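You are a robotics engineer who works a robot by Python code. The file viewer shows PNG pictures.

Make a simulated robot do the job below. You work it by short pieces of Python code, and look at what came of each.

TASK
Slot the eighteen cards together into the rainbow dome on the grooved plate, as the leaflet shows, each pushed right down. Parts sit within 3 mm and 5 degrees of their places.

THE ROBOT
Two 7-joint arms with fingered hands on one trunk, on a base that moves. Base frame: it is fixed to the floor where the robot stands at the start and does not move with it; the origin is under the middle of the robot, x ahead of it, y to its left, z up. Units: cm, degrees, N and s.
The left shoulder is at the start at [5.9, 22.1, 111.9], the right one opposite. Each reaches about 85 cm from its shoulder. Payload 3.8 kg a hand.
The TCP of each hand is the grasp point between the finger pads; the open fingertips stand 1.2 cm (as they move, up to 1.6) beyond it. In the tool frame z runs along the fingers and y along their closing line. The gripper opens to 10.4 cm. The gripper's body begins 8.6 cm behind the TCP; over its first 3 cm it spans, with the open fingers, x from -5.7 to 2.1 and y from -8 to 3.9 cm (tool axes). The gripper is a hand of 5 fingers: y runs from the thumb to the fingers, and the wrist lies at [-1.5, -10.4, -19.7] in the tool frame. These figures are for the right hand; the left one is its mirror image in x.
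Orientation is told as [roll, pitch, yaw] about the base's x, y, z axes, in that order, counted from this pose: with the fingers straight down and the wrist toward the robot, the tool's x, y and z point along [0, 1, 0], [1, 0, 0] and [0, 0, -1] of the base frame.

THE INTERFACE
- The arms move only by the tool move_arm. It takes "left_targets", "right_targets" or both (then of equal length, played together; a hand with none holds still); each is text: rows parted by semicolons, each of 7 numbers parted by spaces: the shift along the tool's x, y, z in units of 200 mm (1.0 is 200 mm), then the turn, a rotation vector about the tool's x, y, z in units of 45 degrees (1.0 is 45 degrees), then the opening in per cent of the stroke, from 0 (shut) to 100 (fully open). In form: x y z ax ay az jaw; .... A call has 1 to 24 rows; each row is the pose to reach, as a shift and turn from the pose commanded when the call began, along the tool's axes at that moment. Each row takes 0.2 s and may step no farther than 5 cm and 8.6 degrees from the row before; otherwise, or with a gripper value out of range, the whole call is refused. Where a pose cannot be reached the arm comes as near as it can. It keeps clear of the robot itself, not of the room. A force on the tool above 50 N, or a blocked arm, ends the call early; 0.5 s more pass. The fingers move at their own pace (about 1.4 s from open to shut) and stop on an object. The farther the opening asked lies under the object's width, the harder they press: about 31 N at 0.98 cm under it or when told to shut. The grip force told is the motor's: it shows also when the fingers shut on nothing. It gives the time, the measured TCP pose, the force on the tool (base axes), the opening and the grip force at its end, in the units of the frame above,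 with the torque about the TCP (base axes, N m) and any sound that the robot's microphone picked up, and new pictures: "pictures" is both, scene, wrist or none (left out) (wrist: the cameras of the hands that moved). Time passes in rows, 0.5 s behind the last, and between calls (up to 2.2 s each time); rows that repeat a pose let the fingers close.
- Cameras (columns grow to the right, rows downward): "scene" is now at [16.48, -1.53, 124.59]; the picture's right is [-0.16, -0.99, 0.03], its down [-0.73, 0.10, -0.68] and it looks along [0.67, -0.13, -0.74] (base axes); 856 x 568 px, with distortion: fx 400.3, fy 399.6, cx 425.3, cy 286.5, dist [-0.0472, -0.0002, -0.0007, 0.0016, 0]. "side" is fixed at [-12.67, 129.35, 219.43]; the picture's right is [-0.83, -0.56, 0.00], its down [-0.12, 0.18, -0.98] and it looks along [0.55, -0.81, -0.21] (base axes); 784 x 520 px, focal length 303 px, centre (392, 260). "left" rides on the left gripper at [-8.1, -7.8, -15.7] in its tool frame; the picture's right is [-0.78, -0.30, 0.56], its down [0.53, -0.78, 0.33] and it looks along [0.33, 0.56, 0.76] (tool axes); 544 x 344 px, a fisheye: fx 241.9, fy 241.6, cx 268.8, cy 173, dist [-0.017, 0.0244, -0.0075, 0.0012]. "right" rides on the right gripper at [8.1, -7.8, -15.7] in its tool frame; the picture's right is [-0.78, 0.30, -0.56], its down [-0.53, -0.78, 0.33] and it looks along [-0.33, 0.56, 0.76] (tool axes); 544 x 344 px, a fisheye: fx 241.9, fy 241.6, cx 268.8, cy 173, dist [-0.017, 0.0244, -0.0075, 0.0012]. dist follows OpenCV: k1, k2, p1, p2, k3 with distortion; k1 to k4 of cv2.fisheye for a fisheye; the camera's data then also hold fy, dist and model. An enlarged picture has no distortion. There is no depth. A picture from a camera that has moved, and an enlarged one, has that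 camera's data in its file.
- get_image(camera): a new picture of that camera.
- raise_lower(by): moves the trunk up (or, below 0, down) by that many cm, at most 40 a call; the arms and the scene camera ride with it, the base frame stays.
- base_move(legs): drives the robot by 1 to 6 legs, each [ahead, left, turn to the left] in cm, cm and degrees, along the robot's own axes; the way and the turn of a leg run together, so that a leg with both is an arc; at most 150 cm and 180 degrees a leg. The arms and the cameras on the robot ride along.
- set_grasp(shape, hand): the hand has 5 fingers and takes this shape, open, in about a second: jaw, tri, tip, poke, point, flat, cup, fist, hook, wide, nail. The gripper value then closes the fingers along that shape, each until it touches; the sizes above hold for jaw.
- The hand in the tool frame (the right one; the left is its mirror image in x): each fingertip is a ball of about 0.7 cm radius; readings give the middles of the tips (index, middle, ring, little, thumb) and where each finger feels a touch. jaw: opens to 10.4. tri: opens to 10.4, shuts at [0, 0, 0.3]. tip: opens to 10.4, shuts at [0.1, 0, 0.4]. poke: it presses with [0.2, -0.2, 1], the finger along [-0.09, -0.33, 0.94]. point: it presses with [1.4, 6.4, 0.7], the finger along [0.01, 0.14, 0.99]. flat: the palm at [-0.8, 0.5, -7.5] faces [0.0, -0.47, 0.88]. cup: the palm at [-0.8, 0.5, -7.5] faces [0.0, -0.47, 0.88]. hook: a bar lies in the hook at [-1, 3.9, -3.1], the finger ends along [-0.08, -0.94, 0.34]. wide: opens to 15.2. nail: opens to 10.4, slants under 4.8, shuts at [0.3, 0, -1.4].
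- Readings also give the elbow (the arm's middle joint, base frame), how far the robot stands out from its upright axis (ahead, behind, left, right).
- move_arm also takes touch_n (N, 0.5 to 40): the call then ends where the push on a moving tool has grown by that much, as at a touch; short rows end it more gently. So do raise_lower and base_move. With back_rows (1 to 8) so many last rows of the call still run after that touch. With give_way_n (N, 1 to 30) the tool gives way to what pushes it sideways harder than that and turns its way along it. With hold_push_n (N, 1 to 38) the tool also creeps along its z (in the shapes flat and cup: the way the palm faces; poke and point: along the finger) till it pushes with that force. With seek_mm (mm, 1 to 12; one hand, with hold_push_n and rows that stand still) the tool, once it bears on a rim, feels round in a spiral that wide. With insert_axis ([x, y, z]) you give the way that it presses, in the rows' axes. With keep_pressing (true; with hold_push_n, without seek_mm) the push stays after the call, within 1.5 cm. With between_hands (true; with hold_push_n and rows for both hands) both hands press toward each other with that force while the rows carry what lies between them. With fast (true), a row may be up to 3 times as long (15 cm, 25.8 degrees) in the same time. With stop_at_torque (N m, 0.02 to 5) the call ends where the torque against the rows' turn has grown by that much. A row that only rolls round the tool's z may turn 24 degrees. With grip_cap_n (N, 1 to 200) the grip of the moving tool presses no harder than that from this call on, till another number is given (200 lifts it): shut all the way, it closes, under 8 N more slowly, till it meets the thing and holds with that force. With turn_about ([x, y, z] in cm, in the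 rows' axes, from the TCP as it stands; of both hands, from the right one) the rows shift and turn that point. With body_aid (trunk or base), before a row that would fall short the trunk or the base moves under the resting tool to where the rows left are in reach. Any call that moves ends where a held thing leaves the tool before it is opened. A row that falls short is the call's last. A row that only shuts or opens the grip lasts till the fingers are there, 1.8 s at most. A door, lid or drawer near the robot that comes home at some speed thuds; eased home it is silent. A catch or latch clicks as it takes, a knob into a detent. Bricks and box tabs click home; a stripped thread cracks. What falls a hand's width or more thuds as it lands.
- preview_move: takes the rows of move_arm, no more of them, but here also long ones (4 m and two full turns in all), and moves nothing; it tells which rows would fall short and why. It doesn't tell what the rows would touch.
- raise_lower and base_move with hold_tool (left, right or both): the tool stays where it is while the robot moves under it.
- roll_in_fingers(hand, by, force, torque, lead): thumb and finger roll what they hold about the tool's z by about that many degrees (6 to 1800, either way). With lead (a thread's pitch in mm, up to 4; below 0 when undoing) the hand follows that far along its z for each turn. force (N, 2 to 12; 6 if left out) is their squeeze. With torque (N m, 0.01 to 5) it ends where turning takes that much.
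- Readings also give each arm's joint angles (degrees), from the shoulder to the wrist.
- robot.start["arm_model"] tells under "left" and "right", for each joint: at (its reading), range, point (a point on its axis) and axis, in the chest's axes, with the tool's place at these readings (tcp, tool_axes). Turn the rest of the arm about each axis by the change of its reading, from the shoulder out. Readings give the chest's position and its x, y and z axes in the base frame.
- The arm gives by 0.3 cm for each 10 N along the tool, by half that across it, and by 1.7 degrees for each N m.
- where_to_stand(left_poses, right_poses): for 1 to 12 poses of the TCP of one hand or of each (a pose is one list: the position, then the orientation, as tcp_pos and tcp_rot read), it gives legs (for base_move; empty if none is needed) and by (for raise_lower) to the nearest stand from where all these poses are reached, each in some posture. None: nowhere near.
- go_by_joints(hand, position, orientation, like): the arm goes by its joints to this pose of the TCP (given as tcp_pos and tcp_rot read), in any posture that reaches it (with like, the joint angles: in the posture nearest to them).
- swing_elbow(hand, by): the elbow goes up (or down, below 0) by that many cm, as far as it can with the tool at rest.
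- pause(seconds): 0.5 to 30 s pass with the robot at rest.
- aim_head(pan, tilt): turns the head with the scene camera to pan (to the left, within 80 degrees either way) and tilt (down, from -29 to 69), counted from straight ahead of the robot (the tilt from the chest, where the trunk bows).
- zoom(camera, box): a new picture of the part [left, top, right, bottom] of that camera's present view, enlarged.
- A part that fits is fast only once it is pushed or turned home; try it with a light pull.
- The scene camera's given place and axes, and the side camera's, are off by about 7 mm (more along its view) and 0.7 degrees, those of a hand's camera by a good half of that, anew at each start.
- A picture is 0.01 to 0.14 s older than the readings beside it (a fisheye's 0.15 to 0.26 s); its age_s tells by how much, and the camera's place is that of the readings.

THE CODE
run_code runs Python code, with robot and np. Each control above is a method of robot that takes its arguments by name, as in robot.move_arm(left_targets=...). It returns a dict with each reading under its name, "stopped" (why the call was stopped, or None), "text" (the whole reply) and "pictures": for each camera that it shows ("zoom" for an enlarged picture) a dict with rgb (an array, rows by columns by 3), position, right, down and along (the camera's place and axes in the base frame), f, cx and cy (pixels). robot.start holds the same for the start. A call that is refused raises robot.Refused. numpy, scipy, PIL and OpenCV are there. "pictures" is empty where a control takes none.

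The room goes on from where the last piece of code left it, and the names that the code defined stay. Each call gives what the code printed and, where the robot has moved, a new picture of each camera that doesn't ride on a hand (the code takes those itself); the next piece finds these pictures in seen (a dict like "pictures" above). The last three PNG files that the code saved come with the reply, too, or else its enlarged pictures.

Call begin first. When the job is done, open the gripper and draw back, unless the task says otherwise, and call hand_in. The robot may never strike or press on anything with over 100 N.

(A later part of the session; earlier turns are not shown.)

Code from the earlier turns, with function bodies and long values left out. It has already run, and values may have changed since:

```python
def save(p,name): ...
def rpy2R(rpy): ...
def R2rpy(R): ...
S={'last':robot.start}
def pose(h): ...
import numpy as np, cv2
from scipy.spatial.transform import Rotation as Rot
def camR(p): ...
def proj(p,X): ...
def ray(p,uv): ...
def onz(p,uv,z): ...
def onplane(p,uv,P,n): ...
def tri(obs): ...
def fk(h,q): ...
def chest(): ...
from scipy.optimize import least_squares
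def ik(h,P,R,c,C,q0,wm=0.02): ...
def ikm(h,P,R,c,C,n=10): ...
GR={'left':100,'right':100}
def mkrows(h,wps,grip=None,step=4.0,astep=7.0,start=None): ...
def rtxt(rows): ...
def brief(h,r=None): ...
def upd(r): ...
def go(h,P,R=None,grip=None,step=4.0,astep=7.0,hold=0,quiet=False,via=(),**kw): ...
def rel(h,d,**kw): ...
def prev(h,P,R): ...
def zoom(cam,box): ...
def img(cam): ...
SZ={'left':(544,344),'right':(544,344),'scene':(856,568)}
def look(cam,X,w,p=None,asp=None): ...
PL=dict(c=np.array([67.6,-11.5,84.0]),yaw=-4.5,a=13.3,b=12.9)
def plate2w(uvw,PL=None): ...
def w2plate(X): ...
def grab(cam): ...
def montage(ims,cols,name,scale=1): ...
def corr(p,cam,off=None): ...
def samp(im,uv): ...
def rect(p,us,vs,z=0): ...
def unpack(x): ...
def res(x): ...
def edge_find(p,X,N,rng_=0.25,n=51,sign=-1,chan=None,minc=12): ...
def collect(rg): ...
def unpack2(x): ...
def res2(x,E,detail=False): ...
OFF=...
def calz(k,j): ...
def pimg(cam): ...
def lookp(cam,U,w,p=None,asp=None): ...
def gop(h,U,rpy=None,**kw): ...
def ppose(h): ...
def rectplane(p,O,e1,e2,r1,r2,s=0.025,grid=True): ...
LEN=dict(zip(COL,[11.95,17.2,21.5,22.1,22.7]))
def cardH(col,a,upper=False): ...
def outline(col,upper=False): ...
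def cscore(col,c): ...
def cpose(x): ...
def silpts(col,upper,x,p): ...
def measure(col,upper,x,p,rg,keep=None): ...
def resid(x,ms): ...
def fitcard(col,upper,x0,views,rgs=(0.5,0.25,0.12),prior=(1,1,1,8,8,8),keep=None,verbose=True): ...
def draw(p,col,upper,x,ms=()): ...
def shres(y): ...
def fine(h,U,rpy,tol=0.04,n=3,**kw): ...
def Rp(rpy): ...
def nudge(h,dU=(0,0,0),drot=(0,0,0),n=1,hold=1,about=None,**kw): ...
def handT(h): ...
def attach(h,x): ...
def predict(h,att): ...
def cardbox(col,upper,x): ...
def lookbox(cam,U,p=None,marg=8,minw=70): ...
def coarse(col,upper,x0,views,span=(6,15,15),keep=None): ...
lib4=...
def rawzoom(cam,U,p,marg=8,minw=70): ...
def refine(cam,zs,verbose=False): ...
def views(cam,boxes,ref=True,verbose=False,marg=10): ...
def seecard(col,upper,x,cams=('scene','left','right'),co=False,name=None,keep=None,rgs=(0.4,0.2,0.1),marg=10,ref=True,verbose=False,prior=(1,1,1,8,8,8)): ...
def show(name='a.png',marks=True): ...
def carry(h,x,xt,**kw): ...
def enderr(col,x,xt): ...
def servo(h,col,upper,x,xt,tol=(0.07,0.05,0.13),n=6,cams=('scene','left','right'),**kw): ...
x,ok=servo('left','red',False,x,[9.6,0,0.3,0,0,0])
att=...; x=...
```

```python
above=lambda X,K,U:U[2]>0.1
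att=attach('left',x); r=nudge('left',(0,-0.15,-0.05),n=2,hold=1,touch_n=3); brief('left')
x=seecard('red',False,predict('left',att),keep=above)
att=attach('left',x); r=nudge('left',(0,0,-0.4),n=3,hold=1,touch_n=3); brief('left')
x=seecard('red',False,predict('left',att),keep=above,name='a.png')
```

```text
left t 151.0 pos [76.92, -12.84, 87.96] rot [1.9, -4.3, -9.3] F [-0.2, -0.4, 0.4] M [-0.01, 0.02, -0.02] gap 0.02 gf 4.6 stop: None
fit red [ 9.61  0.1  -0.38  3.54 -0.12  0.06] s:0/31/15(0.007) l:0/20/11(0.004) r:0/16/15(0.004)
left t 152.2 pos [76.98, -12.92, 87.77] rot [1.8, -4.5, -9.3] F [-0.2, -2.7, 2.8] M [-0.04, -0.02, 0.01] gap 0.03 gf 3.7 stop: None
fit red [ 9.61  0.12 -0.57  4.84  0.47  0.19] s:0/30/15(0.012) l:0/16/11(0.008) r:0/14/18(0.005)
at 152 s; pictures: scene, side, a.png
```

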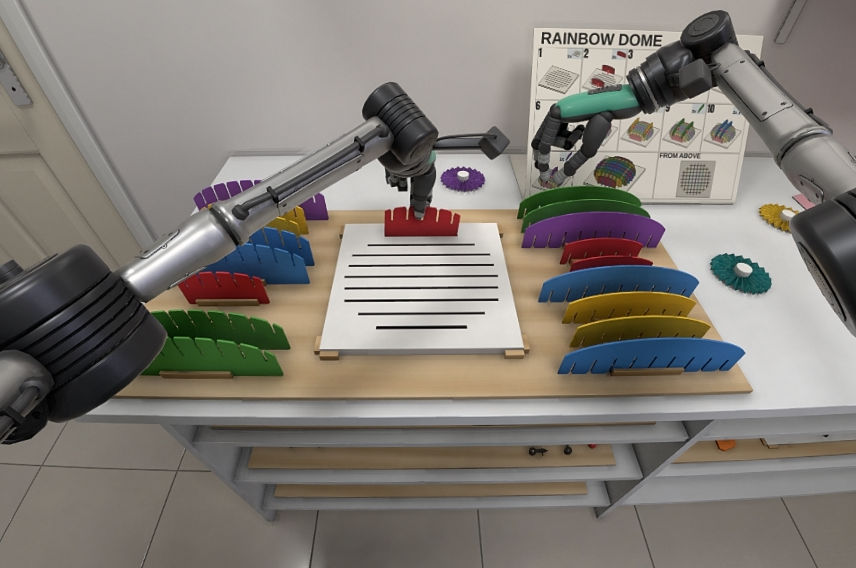

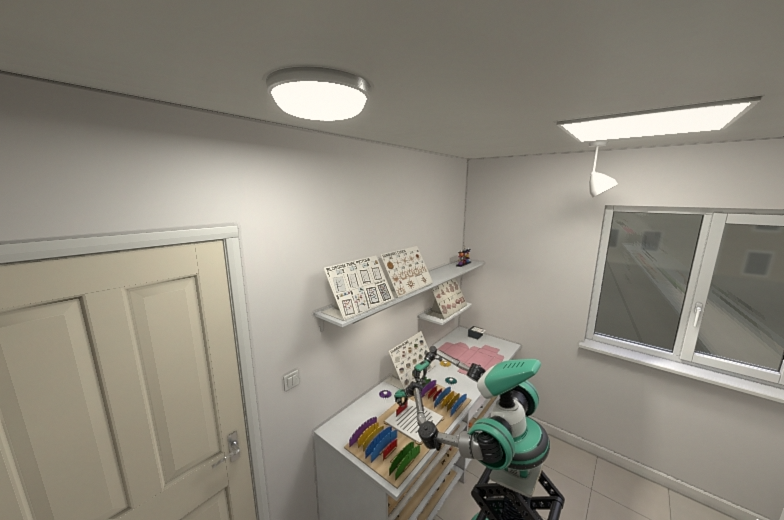

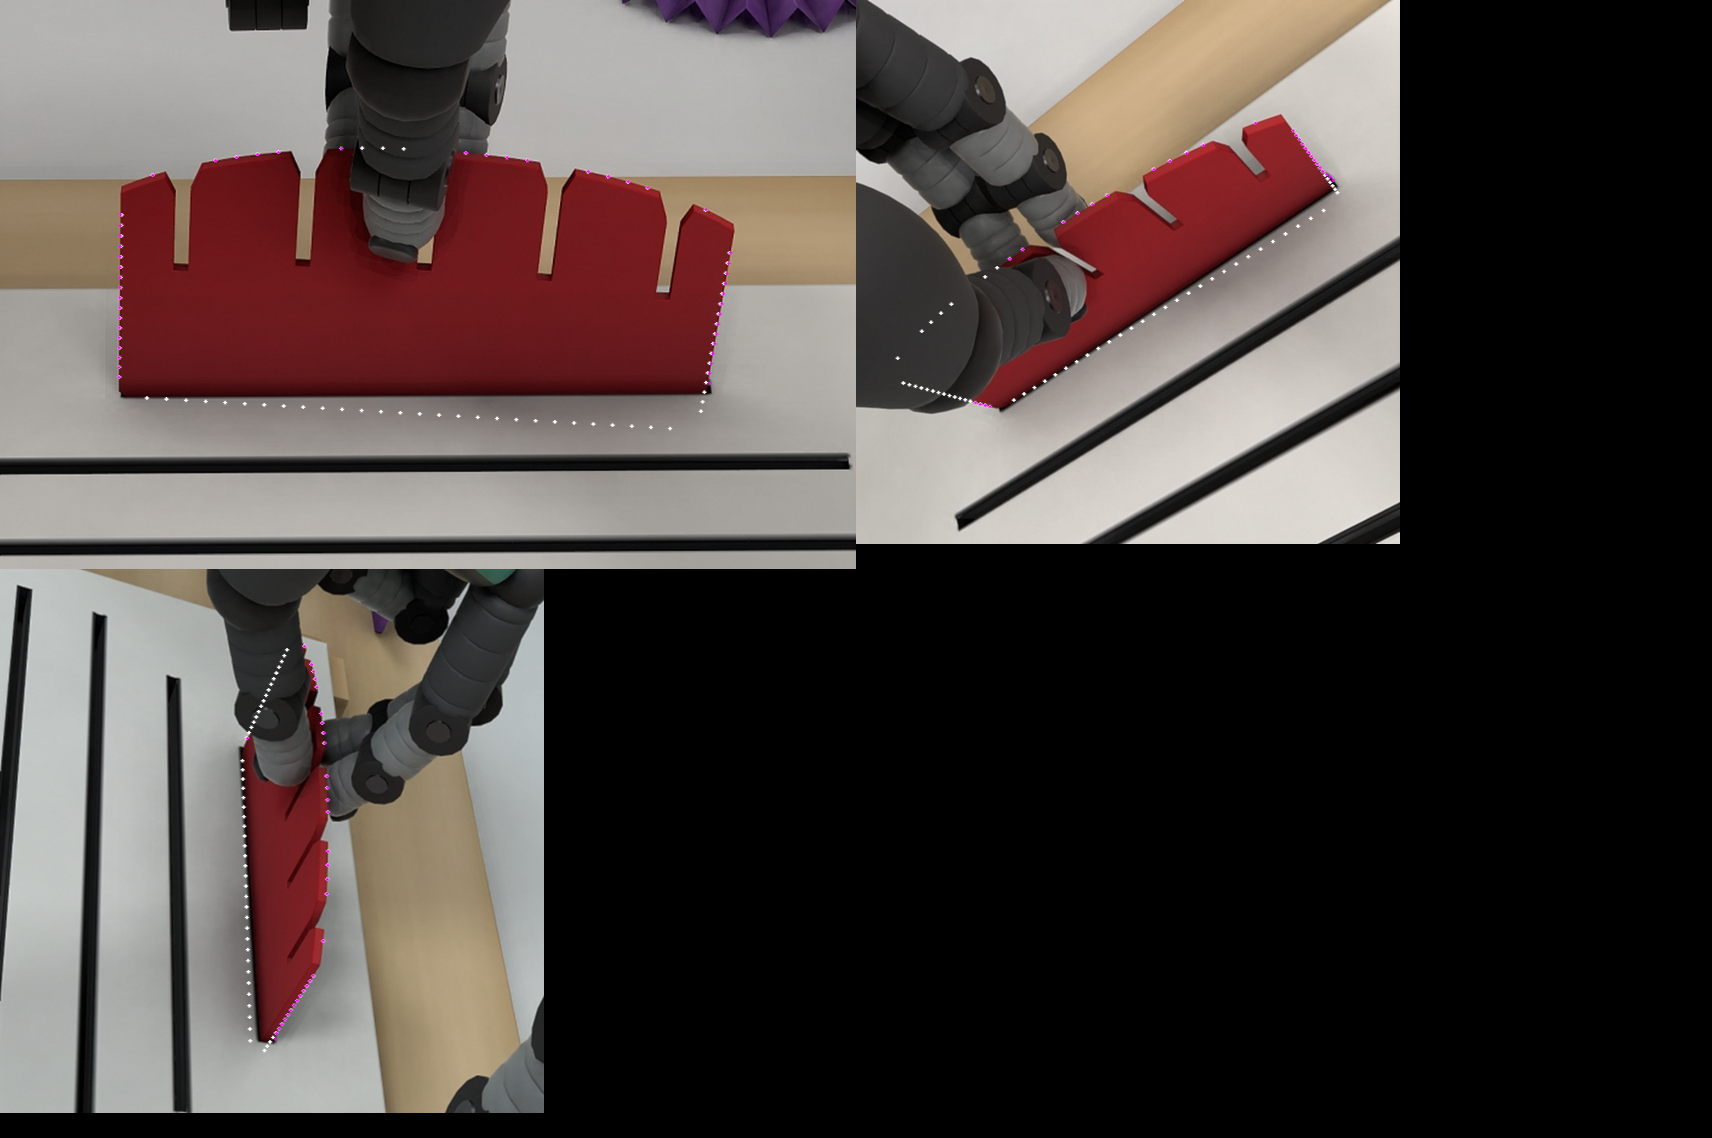

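```python
GR['left']=8; r=nudge('left',hold=3); brief('left')
r=nudge('left',(0,0,2.5),n=3,hold=1); brief('left')
x=seecard('red',False,x,keep=above,name='a.png',co=True)
```

```text
left t 154.0 pos [77.14, -12.79, 87.57] rot [1.8, -4.2, -9.3] F [0.02, -0.39, 0.43] M [0.0, 0.03, -0.01] gap 0.77 gf 0.0 stop: None
left t 155.0 pos [77.1, -13.03, 90.05] rot [1.8, -4.2, -9.3] F [-0.7, -0.1, -0.4] M [0.04, 0.04, 0.02] gap 0.77 gf 0.0 stop: None
fit red [ 9.59 -0.04 -1.04  0.03 -0.04  0.04] s:0/27/17(0.011) l:0/24/9(0.001) r:0/20/12(0.001)
at 155 s; pictures: scene, side, a.png
```

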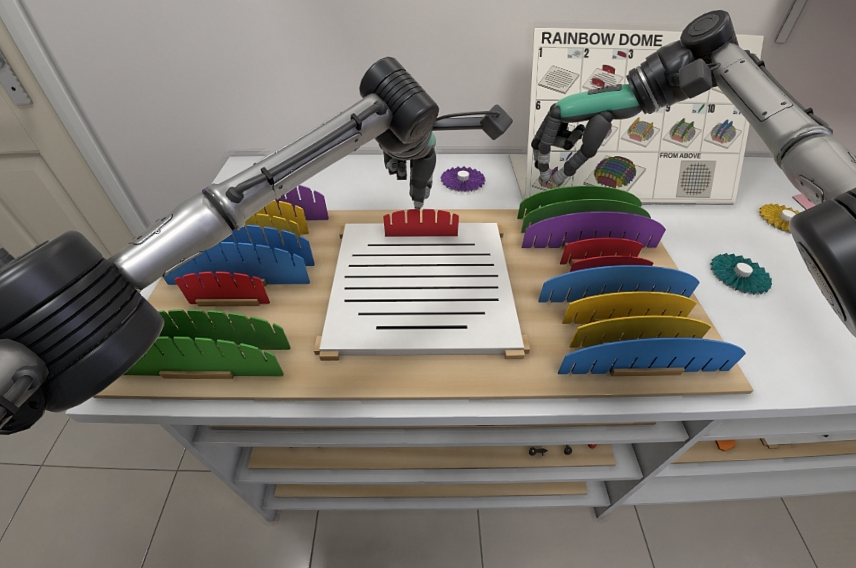

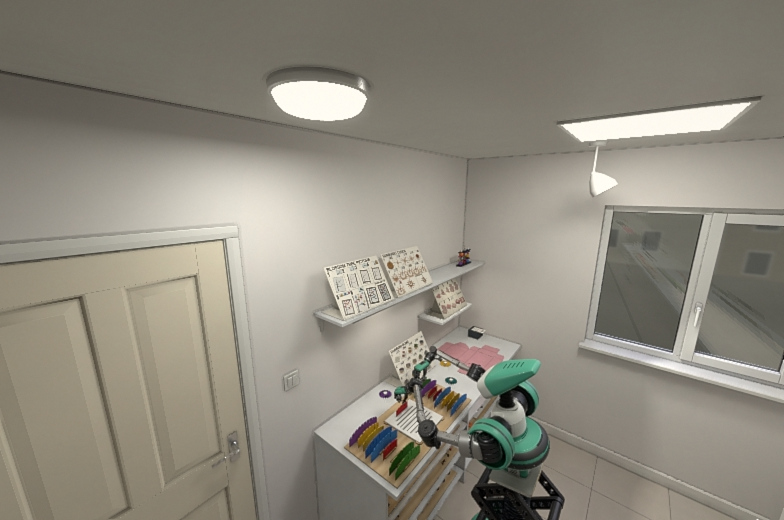

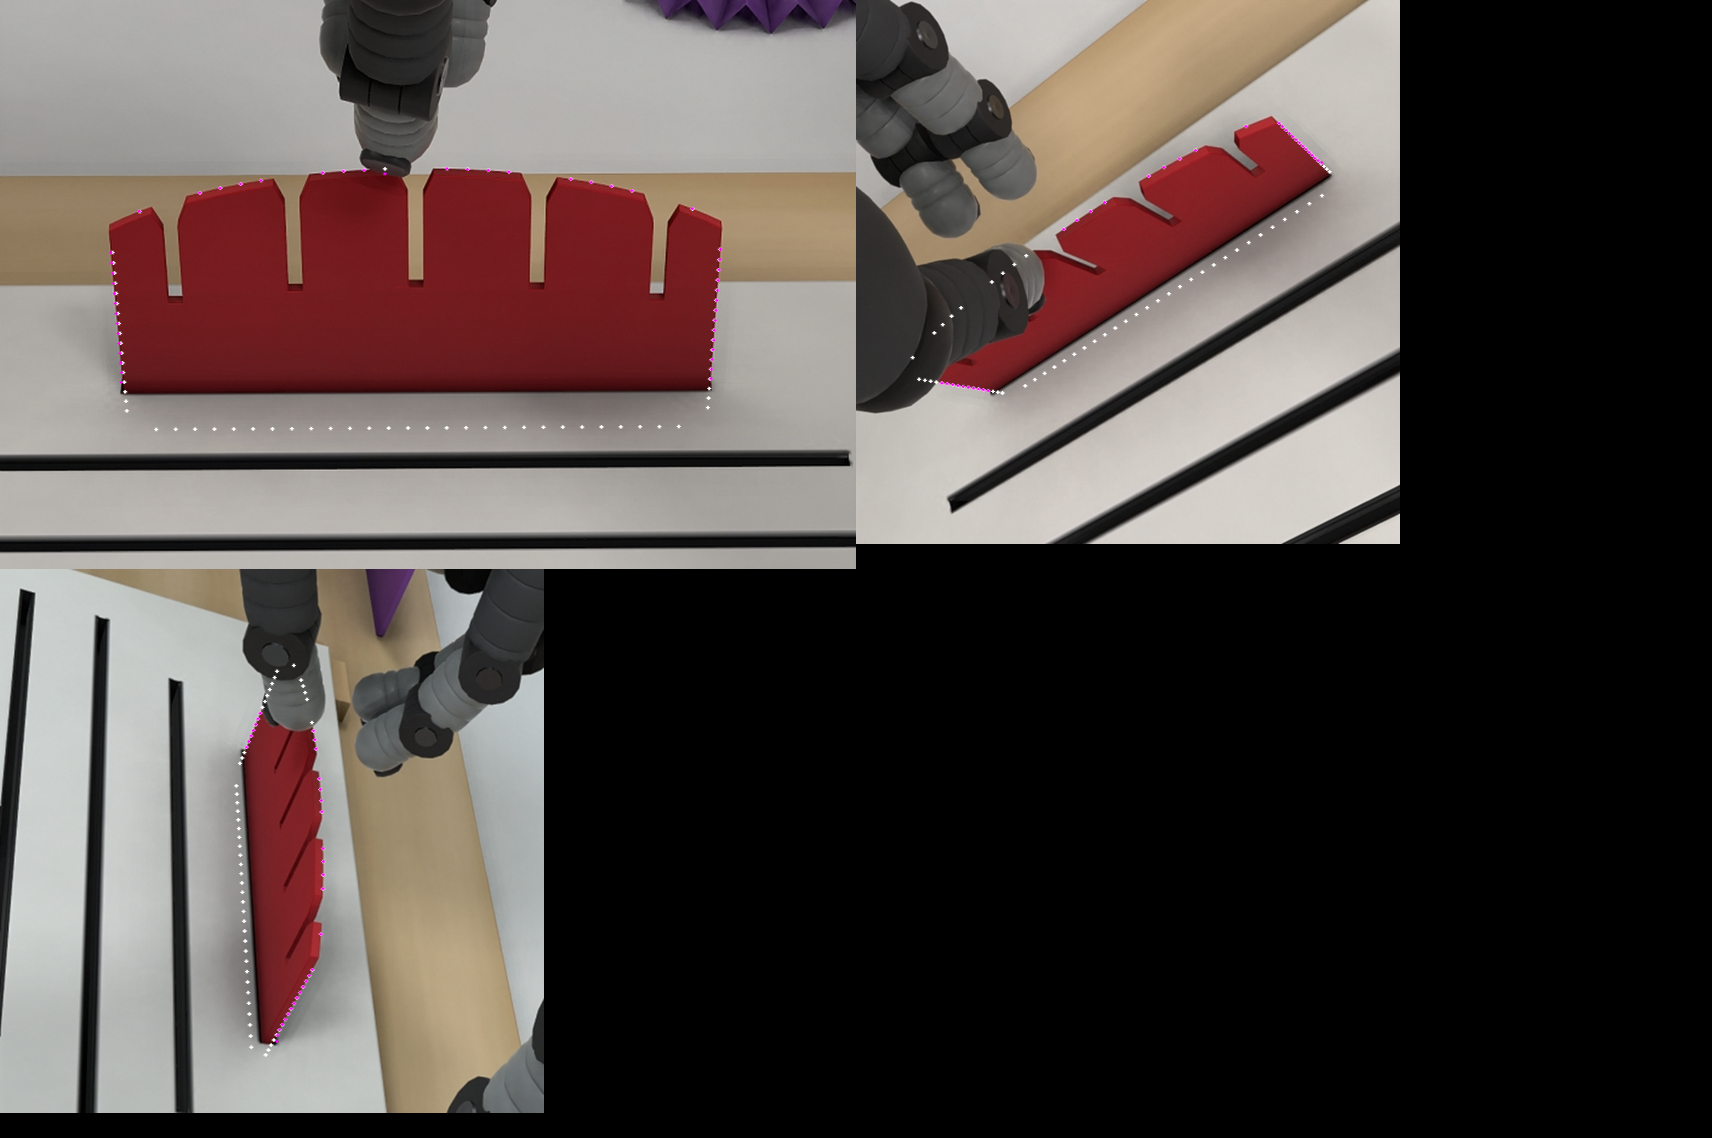

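```python
nudge('left',(0,0,5),n=2); r=upd(robot.set_grasp(shape='poke',hand='left')); print(r['left_fingertips'],r['left_finger_gap'])
r=gop('left',[9.8,1.4,9.0],[0,0,0],hold=2); print(r['left_fingertips'])
def tipP(h,i=0):
    P,R=handT(h); return P+R@np.array(S['last'][h+'_fingertips'][i])
t=tipP('left'); print(t)
nudge('left',(9.6-t[0],1.2-t[1],6.6-t[2]),n=2,hold=2); print(tipP('left'))
a=lookp('right',[9.6,1,6],90,asp=1)
r=nudge('left',(0,0,-1.3),n=6,hold=0,touch_n=4); brief('left'); print(tipP('left'),r.get('left_touch'))
b=lookp('right',[9.6,1,6],90,asp=1); montage([a,b],2,'b.png')
r=nudge('left',(0,0,3),n=2); x=seecard('red',False,x,keep=above)
```

```text
[[-0.23, 0.3, 0.41], [0.88, -0.42, -4.23], [2.45, -0.73, -5.16], [3.83, -0.79, -5.61], [-1.28, 0.26, -3.51]] 0.0
left t 159.0 pos [77.14, -11.9, 91.78] rot [-0.3, -0.1, -4.8] F [0.06, 0.12, -0.17] M [0.01, -0.01, -0.03] gap 0.0 gf 0.1 stop: None
[[-0.16, 0.01, 0.26], [0.78, -0.34, -4.73], [2.43, -0.67, -5.58], [3.78, -0.74, -6.1], [-0.6, -0.35, -4.06]]
[9.8  1.14 8.9 ]
[9.55 1.02 6.47]
left t 161.8 pos [77.03, -12.04, 88.57] rot [-0.3, -0.2, -4.9] F [0.2, -0.6, 2.8] M [0.02, 0.0, 0.06] gap 0.0 gf 0.2 stop: stopped in row 6 (left hand): the force on the tool changed by as much as was asked; the commanded pose now lies on the row's line, as far along as the tool got
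[9.8  0.92 5.63] [[-0.19, 0.1, 0.92], None, None, None, None]
fit red [ 9.58 -0.02 -1.03  0.1   0.54  0.06] s:0/28/18(0.017) l:0/23/0(0.032) r:0/27/18(0.006)
at 163 s; pictures: scene, side, b.png
```

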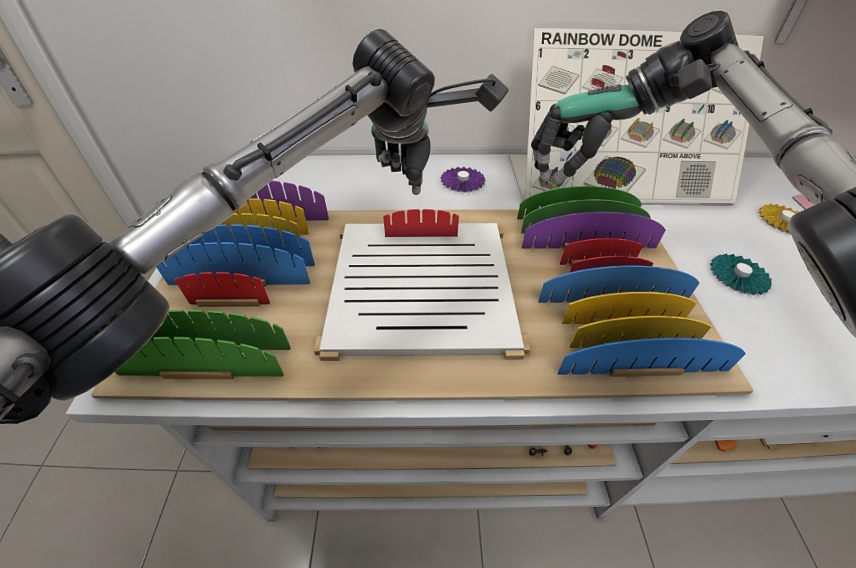

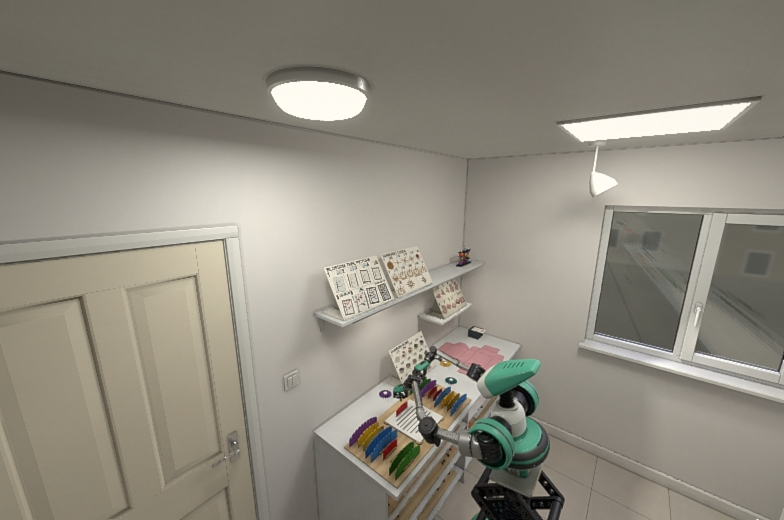

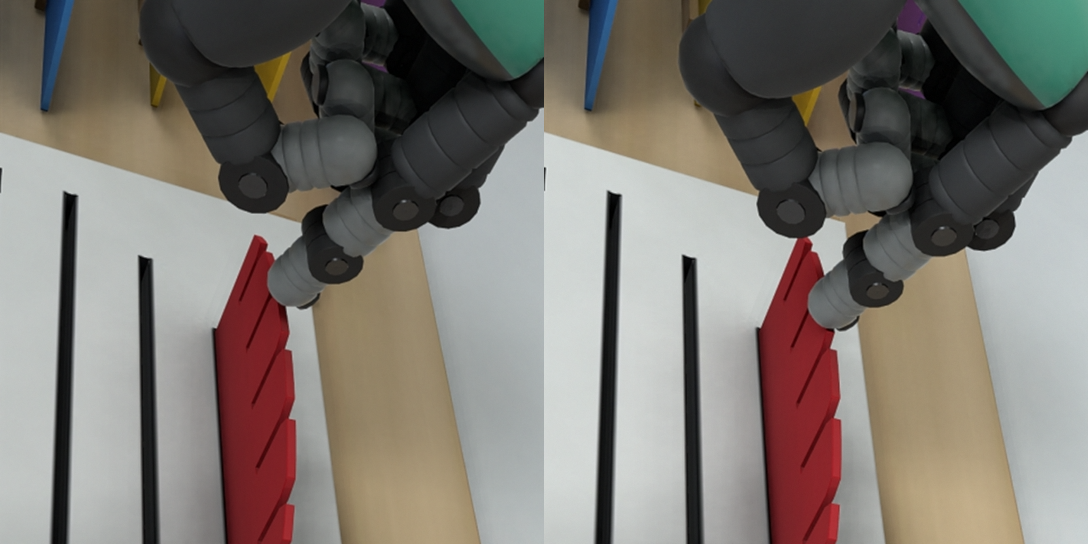

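```python
DONE={('L',9.6):x}
def above_rack(h,u,v,col,upper,pitch=-3.5,d=0.9,g=9,dv=0.55,roll=0):
    base=-1.4 if upper else -1.28; top=base+float(cardH(col,0,upper))
    R=rpy2R([roll,pitch,0]); tip=np.array([u,v+dv,top-d]); T=tip-R@np.array([0,0.02,0.33])
    P=handT(h)[0]
    if P[2]<12.5: nudge(h,(0,0,13-P[2]),n=int(np.ceil((13-P[2])/2.5)),hold=0)
    if S['last'][h+'_shape']!='tri': upd(robot.set_grasp(shape='tri',hand=h))
    gop(h,[T[0],T[1],13],[roll,pitch,0],grip=g,hold=2,quiet=True)
    while abs(S['last'][h+'_finger_gap']-g*0.1)>0.4: nudge(h,hold=2)
    gop(h,T+[0,0,d+1.5],[roll,pitch,0],step=2,hold=2,quiet=True,touch_n=5)
    fine(h,T+[0,0,d+1.5],np.array([roll,pitch,0.]),tol=0.08,n=2)
    S['T']=T; S['rpy']=[roll,pitch,0]; S['xr']=np.array([u,v,base,0,0,0]); return T
above_rack('left',-4.0,27.93,'red',False,pitch=-14,d=0.85)
gop('right',[6,2,13],[10,-15,50],hold=2)
print(w2plate(pimg('right')['position']))
a=lookp('right',[-3,28,6],80,asp=1)
r=nudge('left',(S['T']-handT('left')[0])*[1,1,0.6],n=4,touch_n=3); brief('left'); print(r.get('left_touch'))
b=lookp('right',[-3,28,6],80,asp=1); c_=lookp('left',[-3,28,6],110,asp=1); montage([a,b,c_],3,'a.png')
```

```text
left at [-3.94 28.54  6.92] [  0.3  -14.3   -0.08] 0.82
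right t 173.1 pos [73.37, -10.73, 95.59] rot [10.3, -15.2, 44.9] F [0.12, 0.67, 0.19] M [-0.01, -0.03, 0.03] gap 0.24 gf 0.0 stop: None
[[-5.34 -4.   27.41]]
left t 174.3 pos [65.3, 16.27, 88.22] rot [0.3, -14.4, -4.9] F [0.3, -0.2, 0.1] M [0.03, -0.03, -0.02] gap 0.82 gf 0.0 stop: None
None
at 174 s; pictures: scene, side, a.png
```

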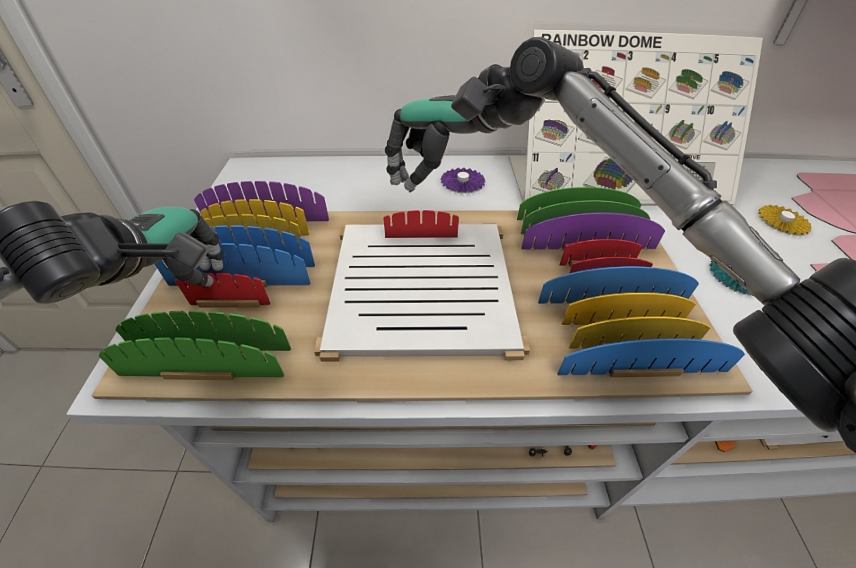

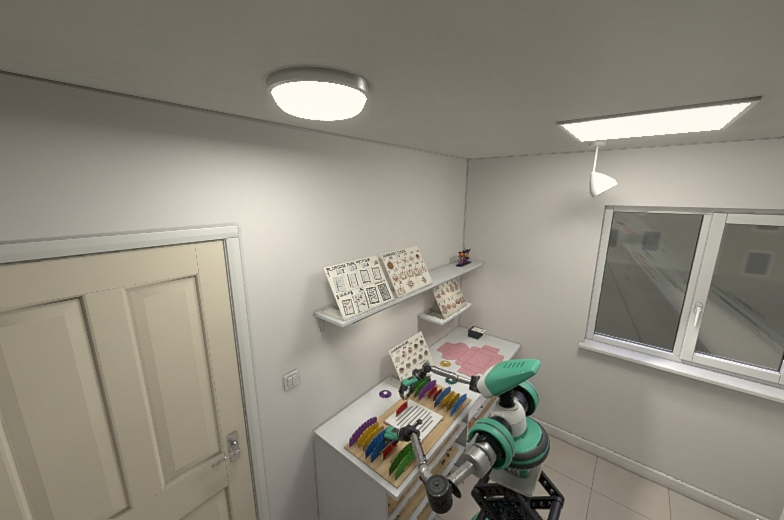

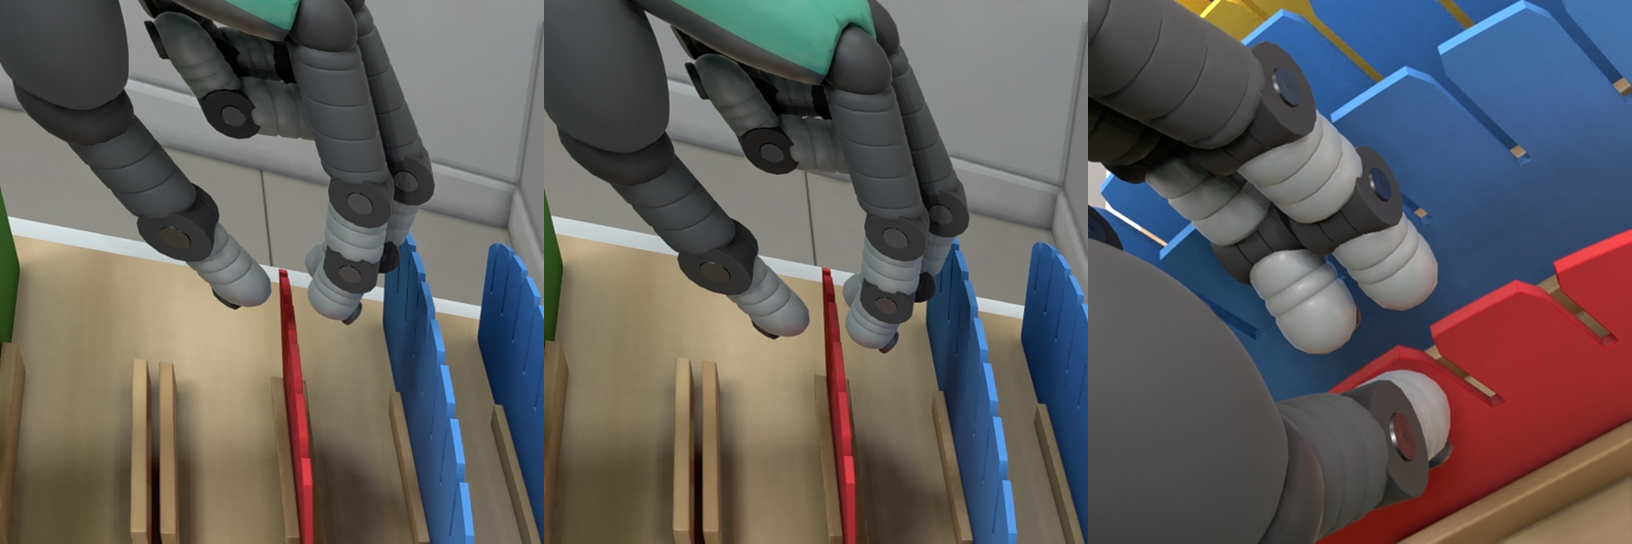

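```python
def grip_lift(h,col,upper,cap=4,cams=('scene',),up=9.0):
    r=nudge(h,(S['T']-handT(h)[0]),n=4,touch_n=3); print('down',ppose(h),r['stopped'],r.get(h+'_touch'))
    if r['stopped']: return None
    GR[h]=0; r=nudge(h,hold=4,grip_cap_n=cap)
    for i in range(4):
        t=r.get(h+'_touch')
        if t and t[4] and t[0] and t[1] and r[h+'_grasp_force']>cap*0.6: break
        r=nudge(h,hold=3)
    print('grip',r[h+'_grasp_force'],r[h+'_finger_gap'],r.get(h+'_touch'),r[h+'_mean force'])
    att=attach(h,S['xr'])
    r=nudge(h,(0,0,1.4),n=6,hold=1); print('lift',r[h+'_contact_force'],r.get(h+'_touch'),r['stopped'])
    if r['stopped']: return None
    r=nudge(h,(0,0,up-1.4),n=6,hold=2); print('up',r.get(h+'_touch'),r['stopped'])
    x=predict(h,att)
    # expected swing to the neutral lean
    O,M=cpose(x); H=float(cardH(col,0,upper))-0.9; G=O+M@[0,0,H]; M2=Rot.from_euler('y',(S['rpy'][1]+3.5)*0.8,degrees=True).as_matrix()@M
    x=np.r_[G-M2@[0,0,H],Rot.from_matrix(M2).as_euler('xyz',degrees=True)]
    return seecard(col,upper,x,cams=tuple(cams)+(h,),co=True,ref=False,marg=18,name='a.png')
x=grip_lift('left','red',False,cams=('scene','right'),up=9.5); print(ppose('left'))
```

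```text
down (array([-3.95, 28.48,  4.36]), array([  0.3 , -14.3 ,  -0.08])) None None
grip 3.5 0.0 [[-0.94, 0.05, 0.3], [0.91, 0.11, 0.24], None, None, [-0.02, -0.2, 0.39]] [-0.03, 0.06, -0.01]
lift [0.6, -0.7, 0.1] [[-0.87, -0.03, 0.46], [0.88, 0.14, 0.31], None, None, [-0.14, -0.21, 0.37]] None
up [[-0.92, 0.05, 0.4], [0.91, 0.23, 0.25], None, None, [-0.09, -0.21, 0.38]] None
fit red [-3.24 27.77  8.28 -1.96 -9.55 -3.2 ] s:28/34/9(0.024) r:28/24/18(0.004) l:28/8/11(0.026)
(array([-4.06, 28.6 , 13.92]), array([  0.3 , -14.4 ,  -0.08]))
at 181 s; pictures: scene, side, a.png
```

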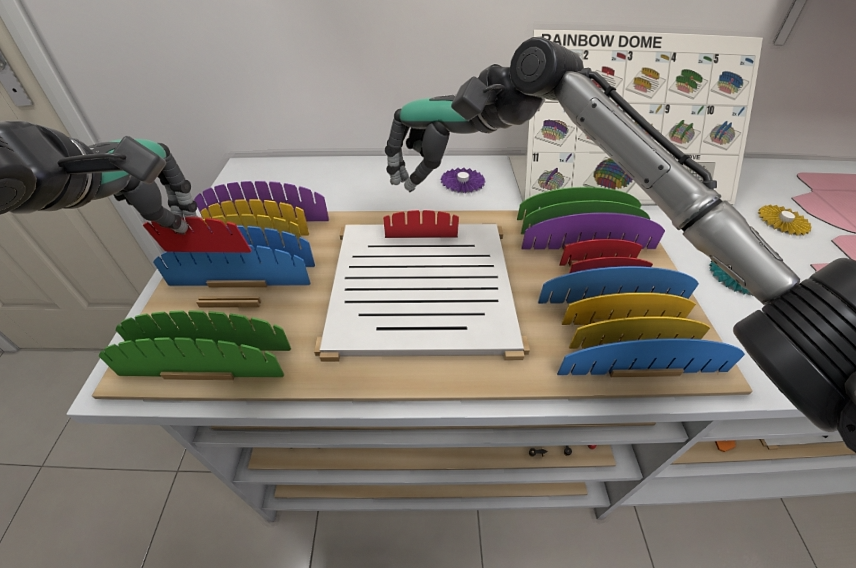

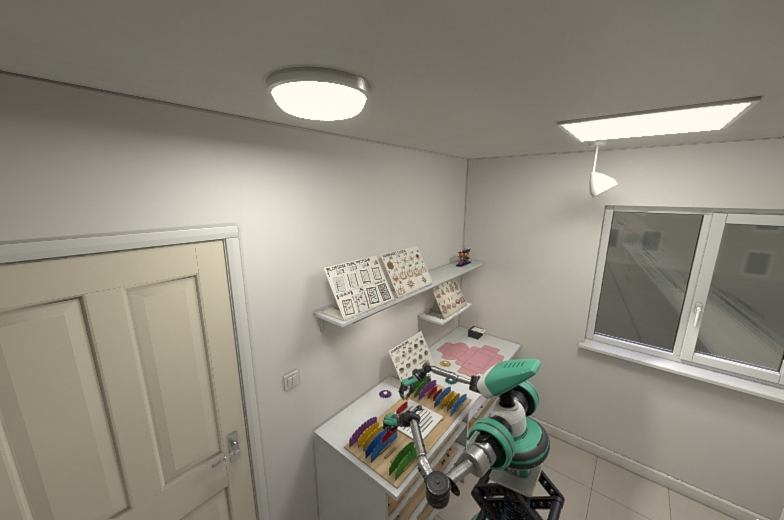

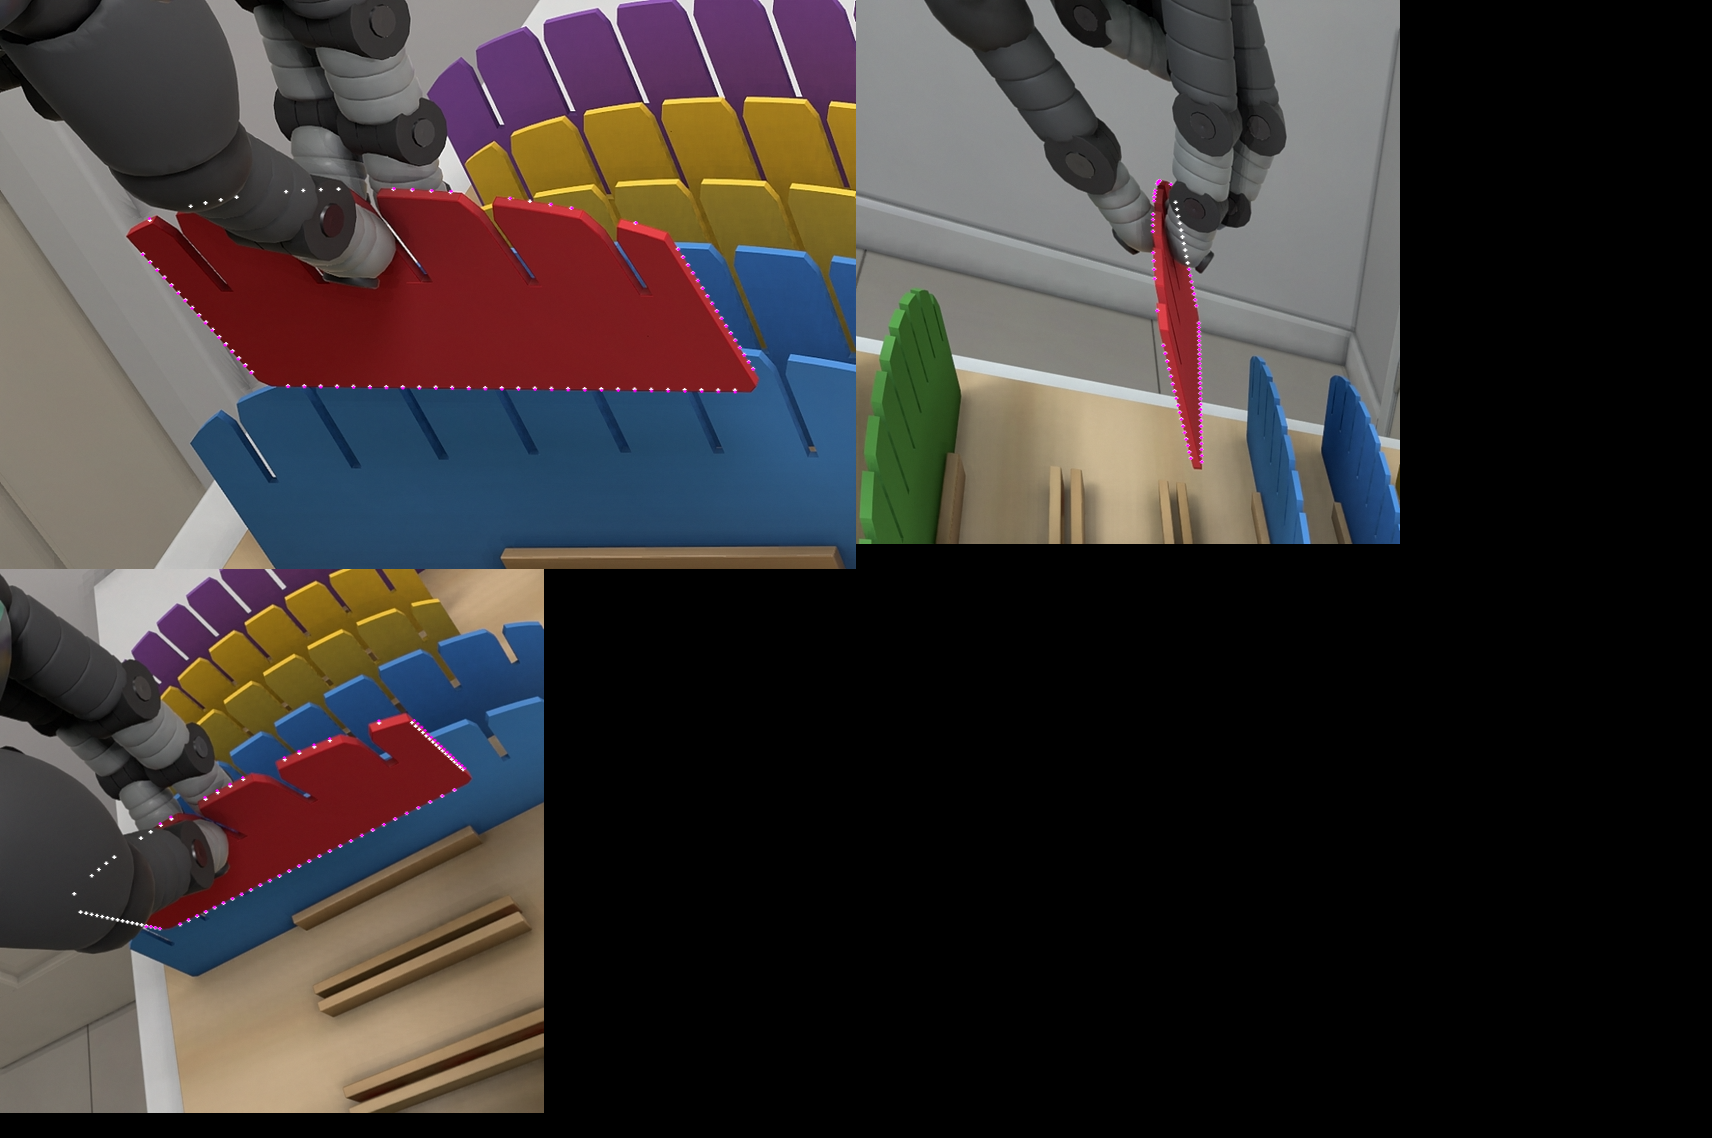

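```python
def transport(h,col,upper,x,xt,safe=8.5,cams=('scene','left','right')):
    att=attach(h,x); mid=np.array(xt,float); mid[2]=max(safe,xt[2])
    carry(h,x,mid,hold=2,step=2.5); x=predict(h,att)
    x=seecard(col,upper,x,cams=('scene',h),co=True,ref=False,marg=16); att=attach(h,x)
    if xt[2]<mid[2]-0.1:
        if np.abs(enderr(col,x,mid)[:,0]).max()>0.5:
            carry(h,x,mid,hold=2); x=seecard(col,upper,predict(h,att),cams=('scene',h),ref=False,rgs=(0.6,0.3,0.1)); att=attach(h,x)
        r=carry(h,x,xt,hold=2,step=1.0,touch_n=3)
        if r['stopped']: brief(h)
        x=seecard(col,upper,predict(h,att),cams=cams,co=True,marg=14,name='a.png')
    return x
def lower_in(h,col,x,u,depth=-0.75,cams=('scene','left','right')):
    att=attach(h,x); r=nudge(h,(u-x[0],-x[1],depth-x[2]),n=5,hold=1,touch_n=3); brief(h)
    x=seecard(col,False,predict(h,att),name='a.png',keep=above,cams=cams,rgs=(0.6,0.3,0.1)); print(enderr(col,x,[u,0,-1.04,0,0,0]).ravel())
    return x
def release(h,col,upper,x,g=7,up=3,cams=('scene','left','right'),keep=above):
    GR[h]=g; r=nudge(h,hold=4); print('open',r[h+'_finger_gap'],r.get(h+'_touch'),r[h+'_mean force'])
    r=nudge(h,(0,0,up),n=5,hold=1); print('back',r[h+'_contact_force'],r.get(h+'_touch'))
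    return seecard(col,upper,x,keep=keep,name='a.png',cams=cams,rgs=(0.8,0.4,0.2,0.1))
gop('right',[2,-19,13],[10,-10,65],hold=1)
x=transport('left','red',False,x,[-9.6,0,2,0,0,0])
x,ok=servo('left','red',False,x,[-9.6,0,0.3,0,0,0]); print(ok)
if ok: x=lower_in('left','red',x,-9.6)
```

```text
right t 182.8 pos [68.08, -31.5, 95.97] rot [9.8, -10.1, 60.5] F [0.2, 0.0, 0.6] M [0.0, 0.03, 0.0] gap 0.24 gf 0.0 stop: None
fit red [-9.28 -0.11  8.04 -0.51  0.88 -0.58] s:28/17/13(0.009) l:28/17/11(0.010)
fit red [-9.83  0.23  2.46  0.42 -0.97  0.16] s:28/34/12(0.014) l:28/21/9(0.006) r:27/21/18(0.003)
fit red [-9.7   0.03  0.23 -0.1  -0.13  0.16] s:28/34/8(0.008) l:1/21/11(0.019) r:26/24/18(0.006)
fit red [-9.58 -0.08  0.32 -0.1  -0.13  0.12] s:28/34/10(0.009) l:28/20/11(0.020) r:26/23/18(0.006)
fit red [-9.55  0.09  0.33  0.42  0.14  0.17] s:28/34/11(0.002) l:28/20/11(0.007) r:0/22/18(0.009)
fit red [-9.61 -0.11  0.27 -0.09 -0.07 -0.37] s:28/34/10(0.008) l:28/20/11(0.014) r:24/24/18(0.005)
fit red [-9.58  0.    0.31 -0.12  0.02  0.14] s:28/34/10(0.006) l:28/21/11(0.010) r:26/23/18(0.008)
True
left t 194.9 pos [57.88, -11.03, 87.62] rot [2.6, -4.7, -1.7] F [-0.1, -0.3, -0.7] M [0.01, 0.02, 0.02] gap 0.0 gf 3.6 stop: None
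fit red [-9.58 -0.05 -0.58 -0.15  0.39  0.05] s:0/31/9(0.010) l:0/19/11(0.005) r:0/21/18(0.008)
[ 0.03 -0.05  0.47  0.02 -0.05  0.44]
at 195 s; pictures: scene, side, a.png
```

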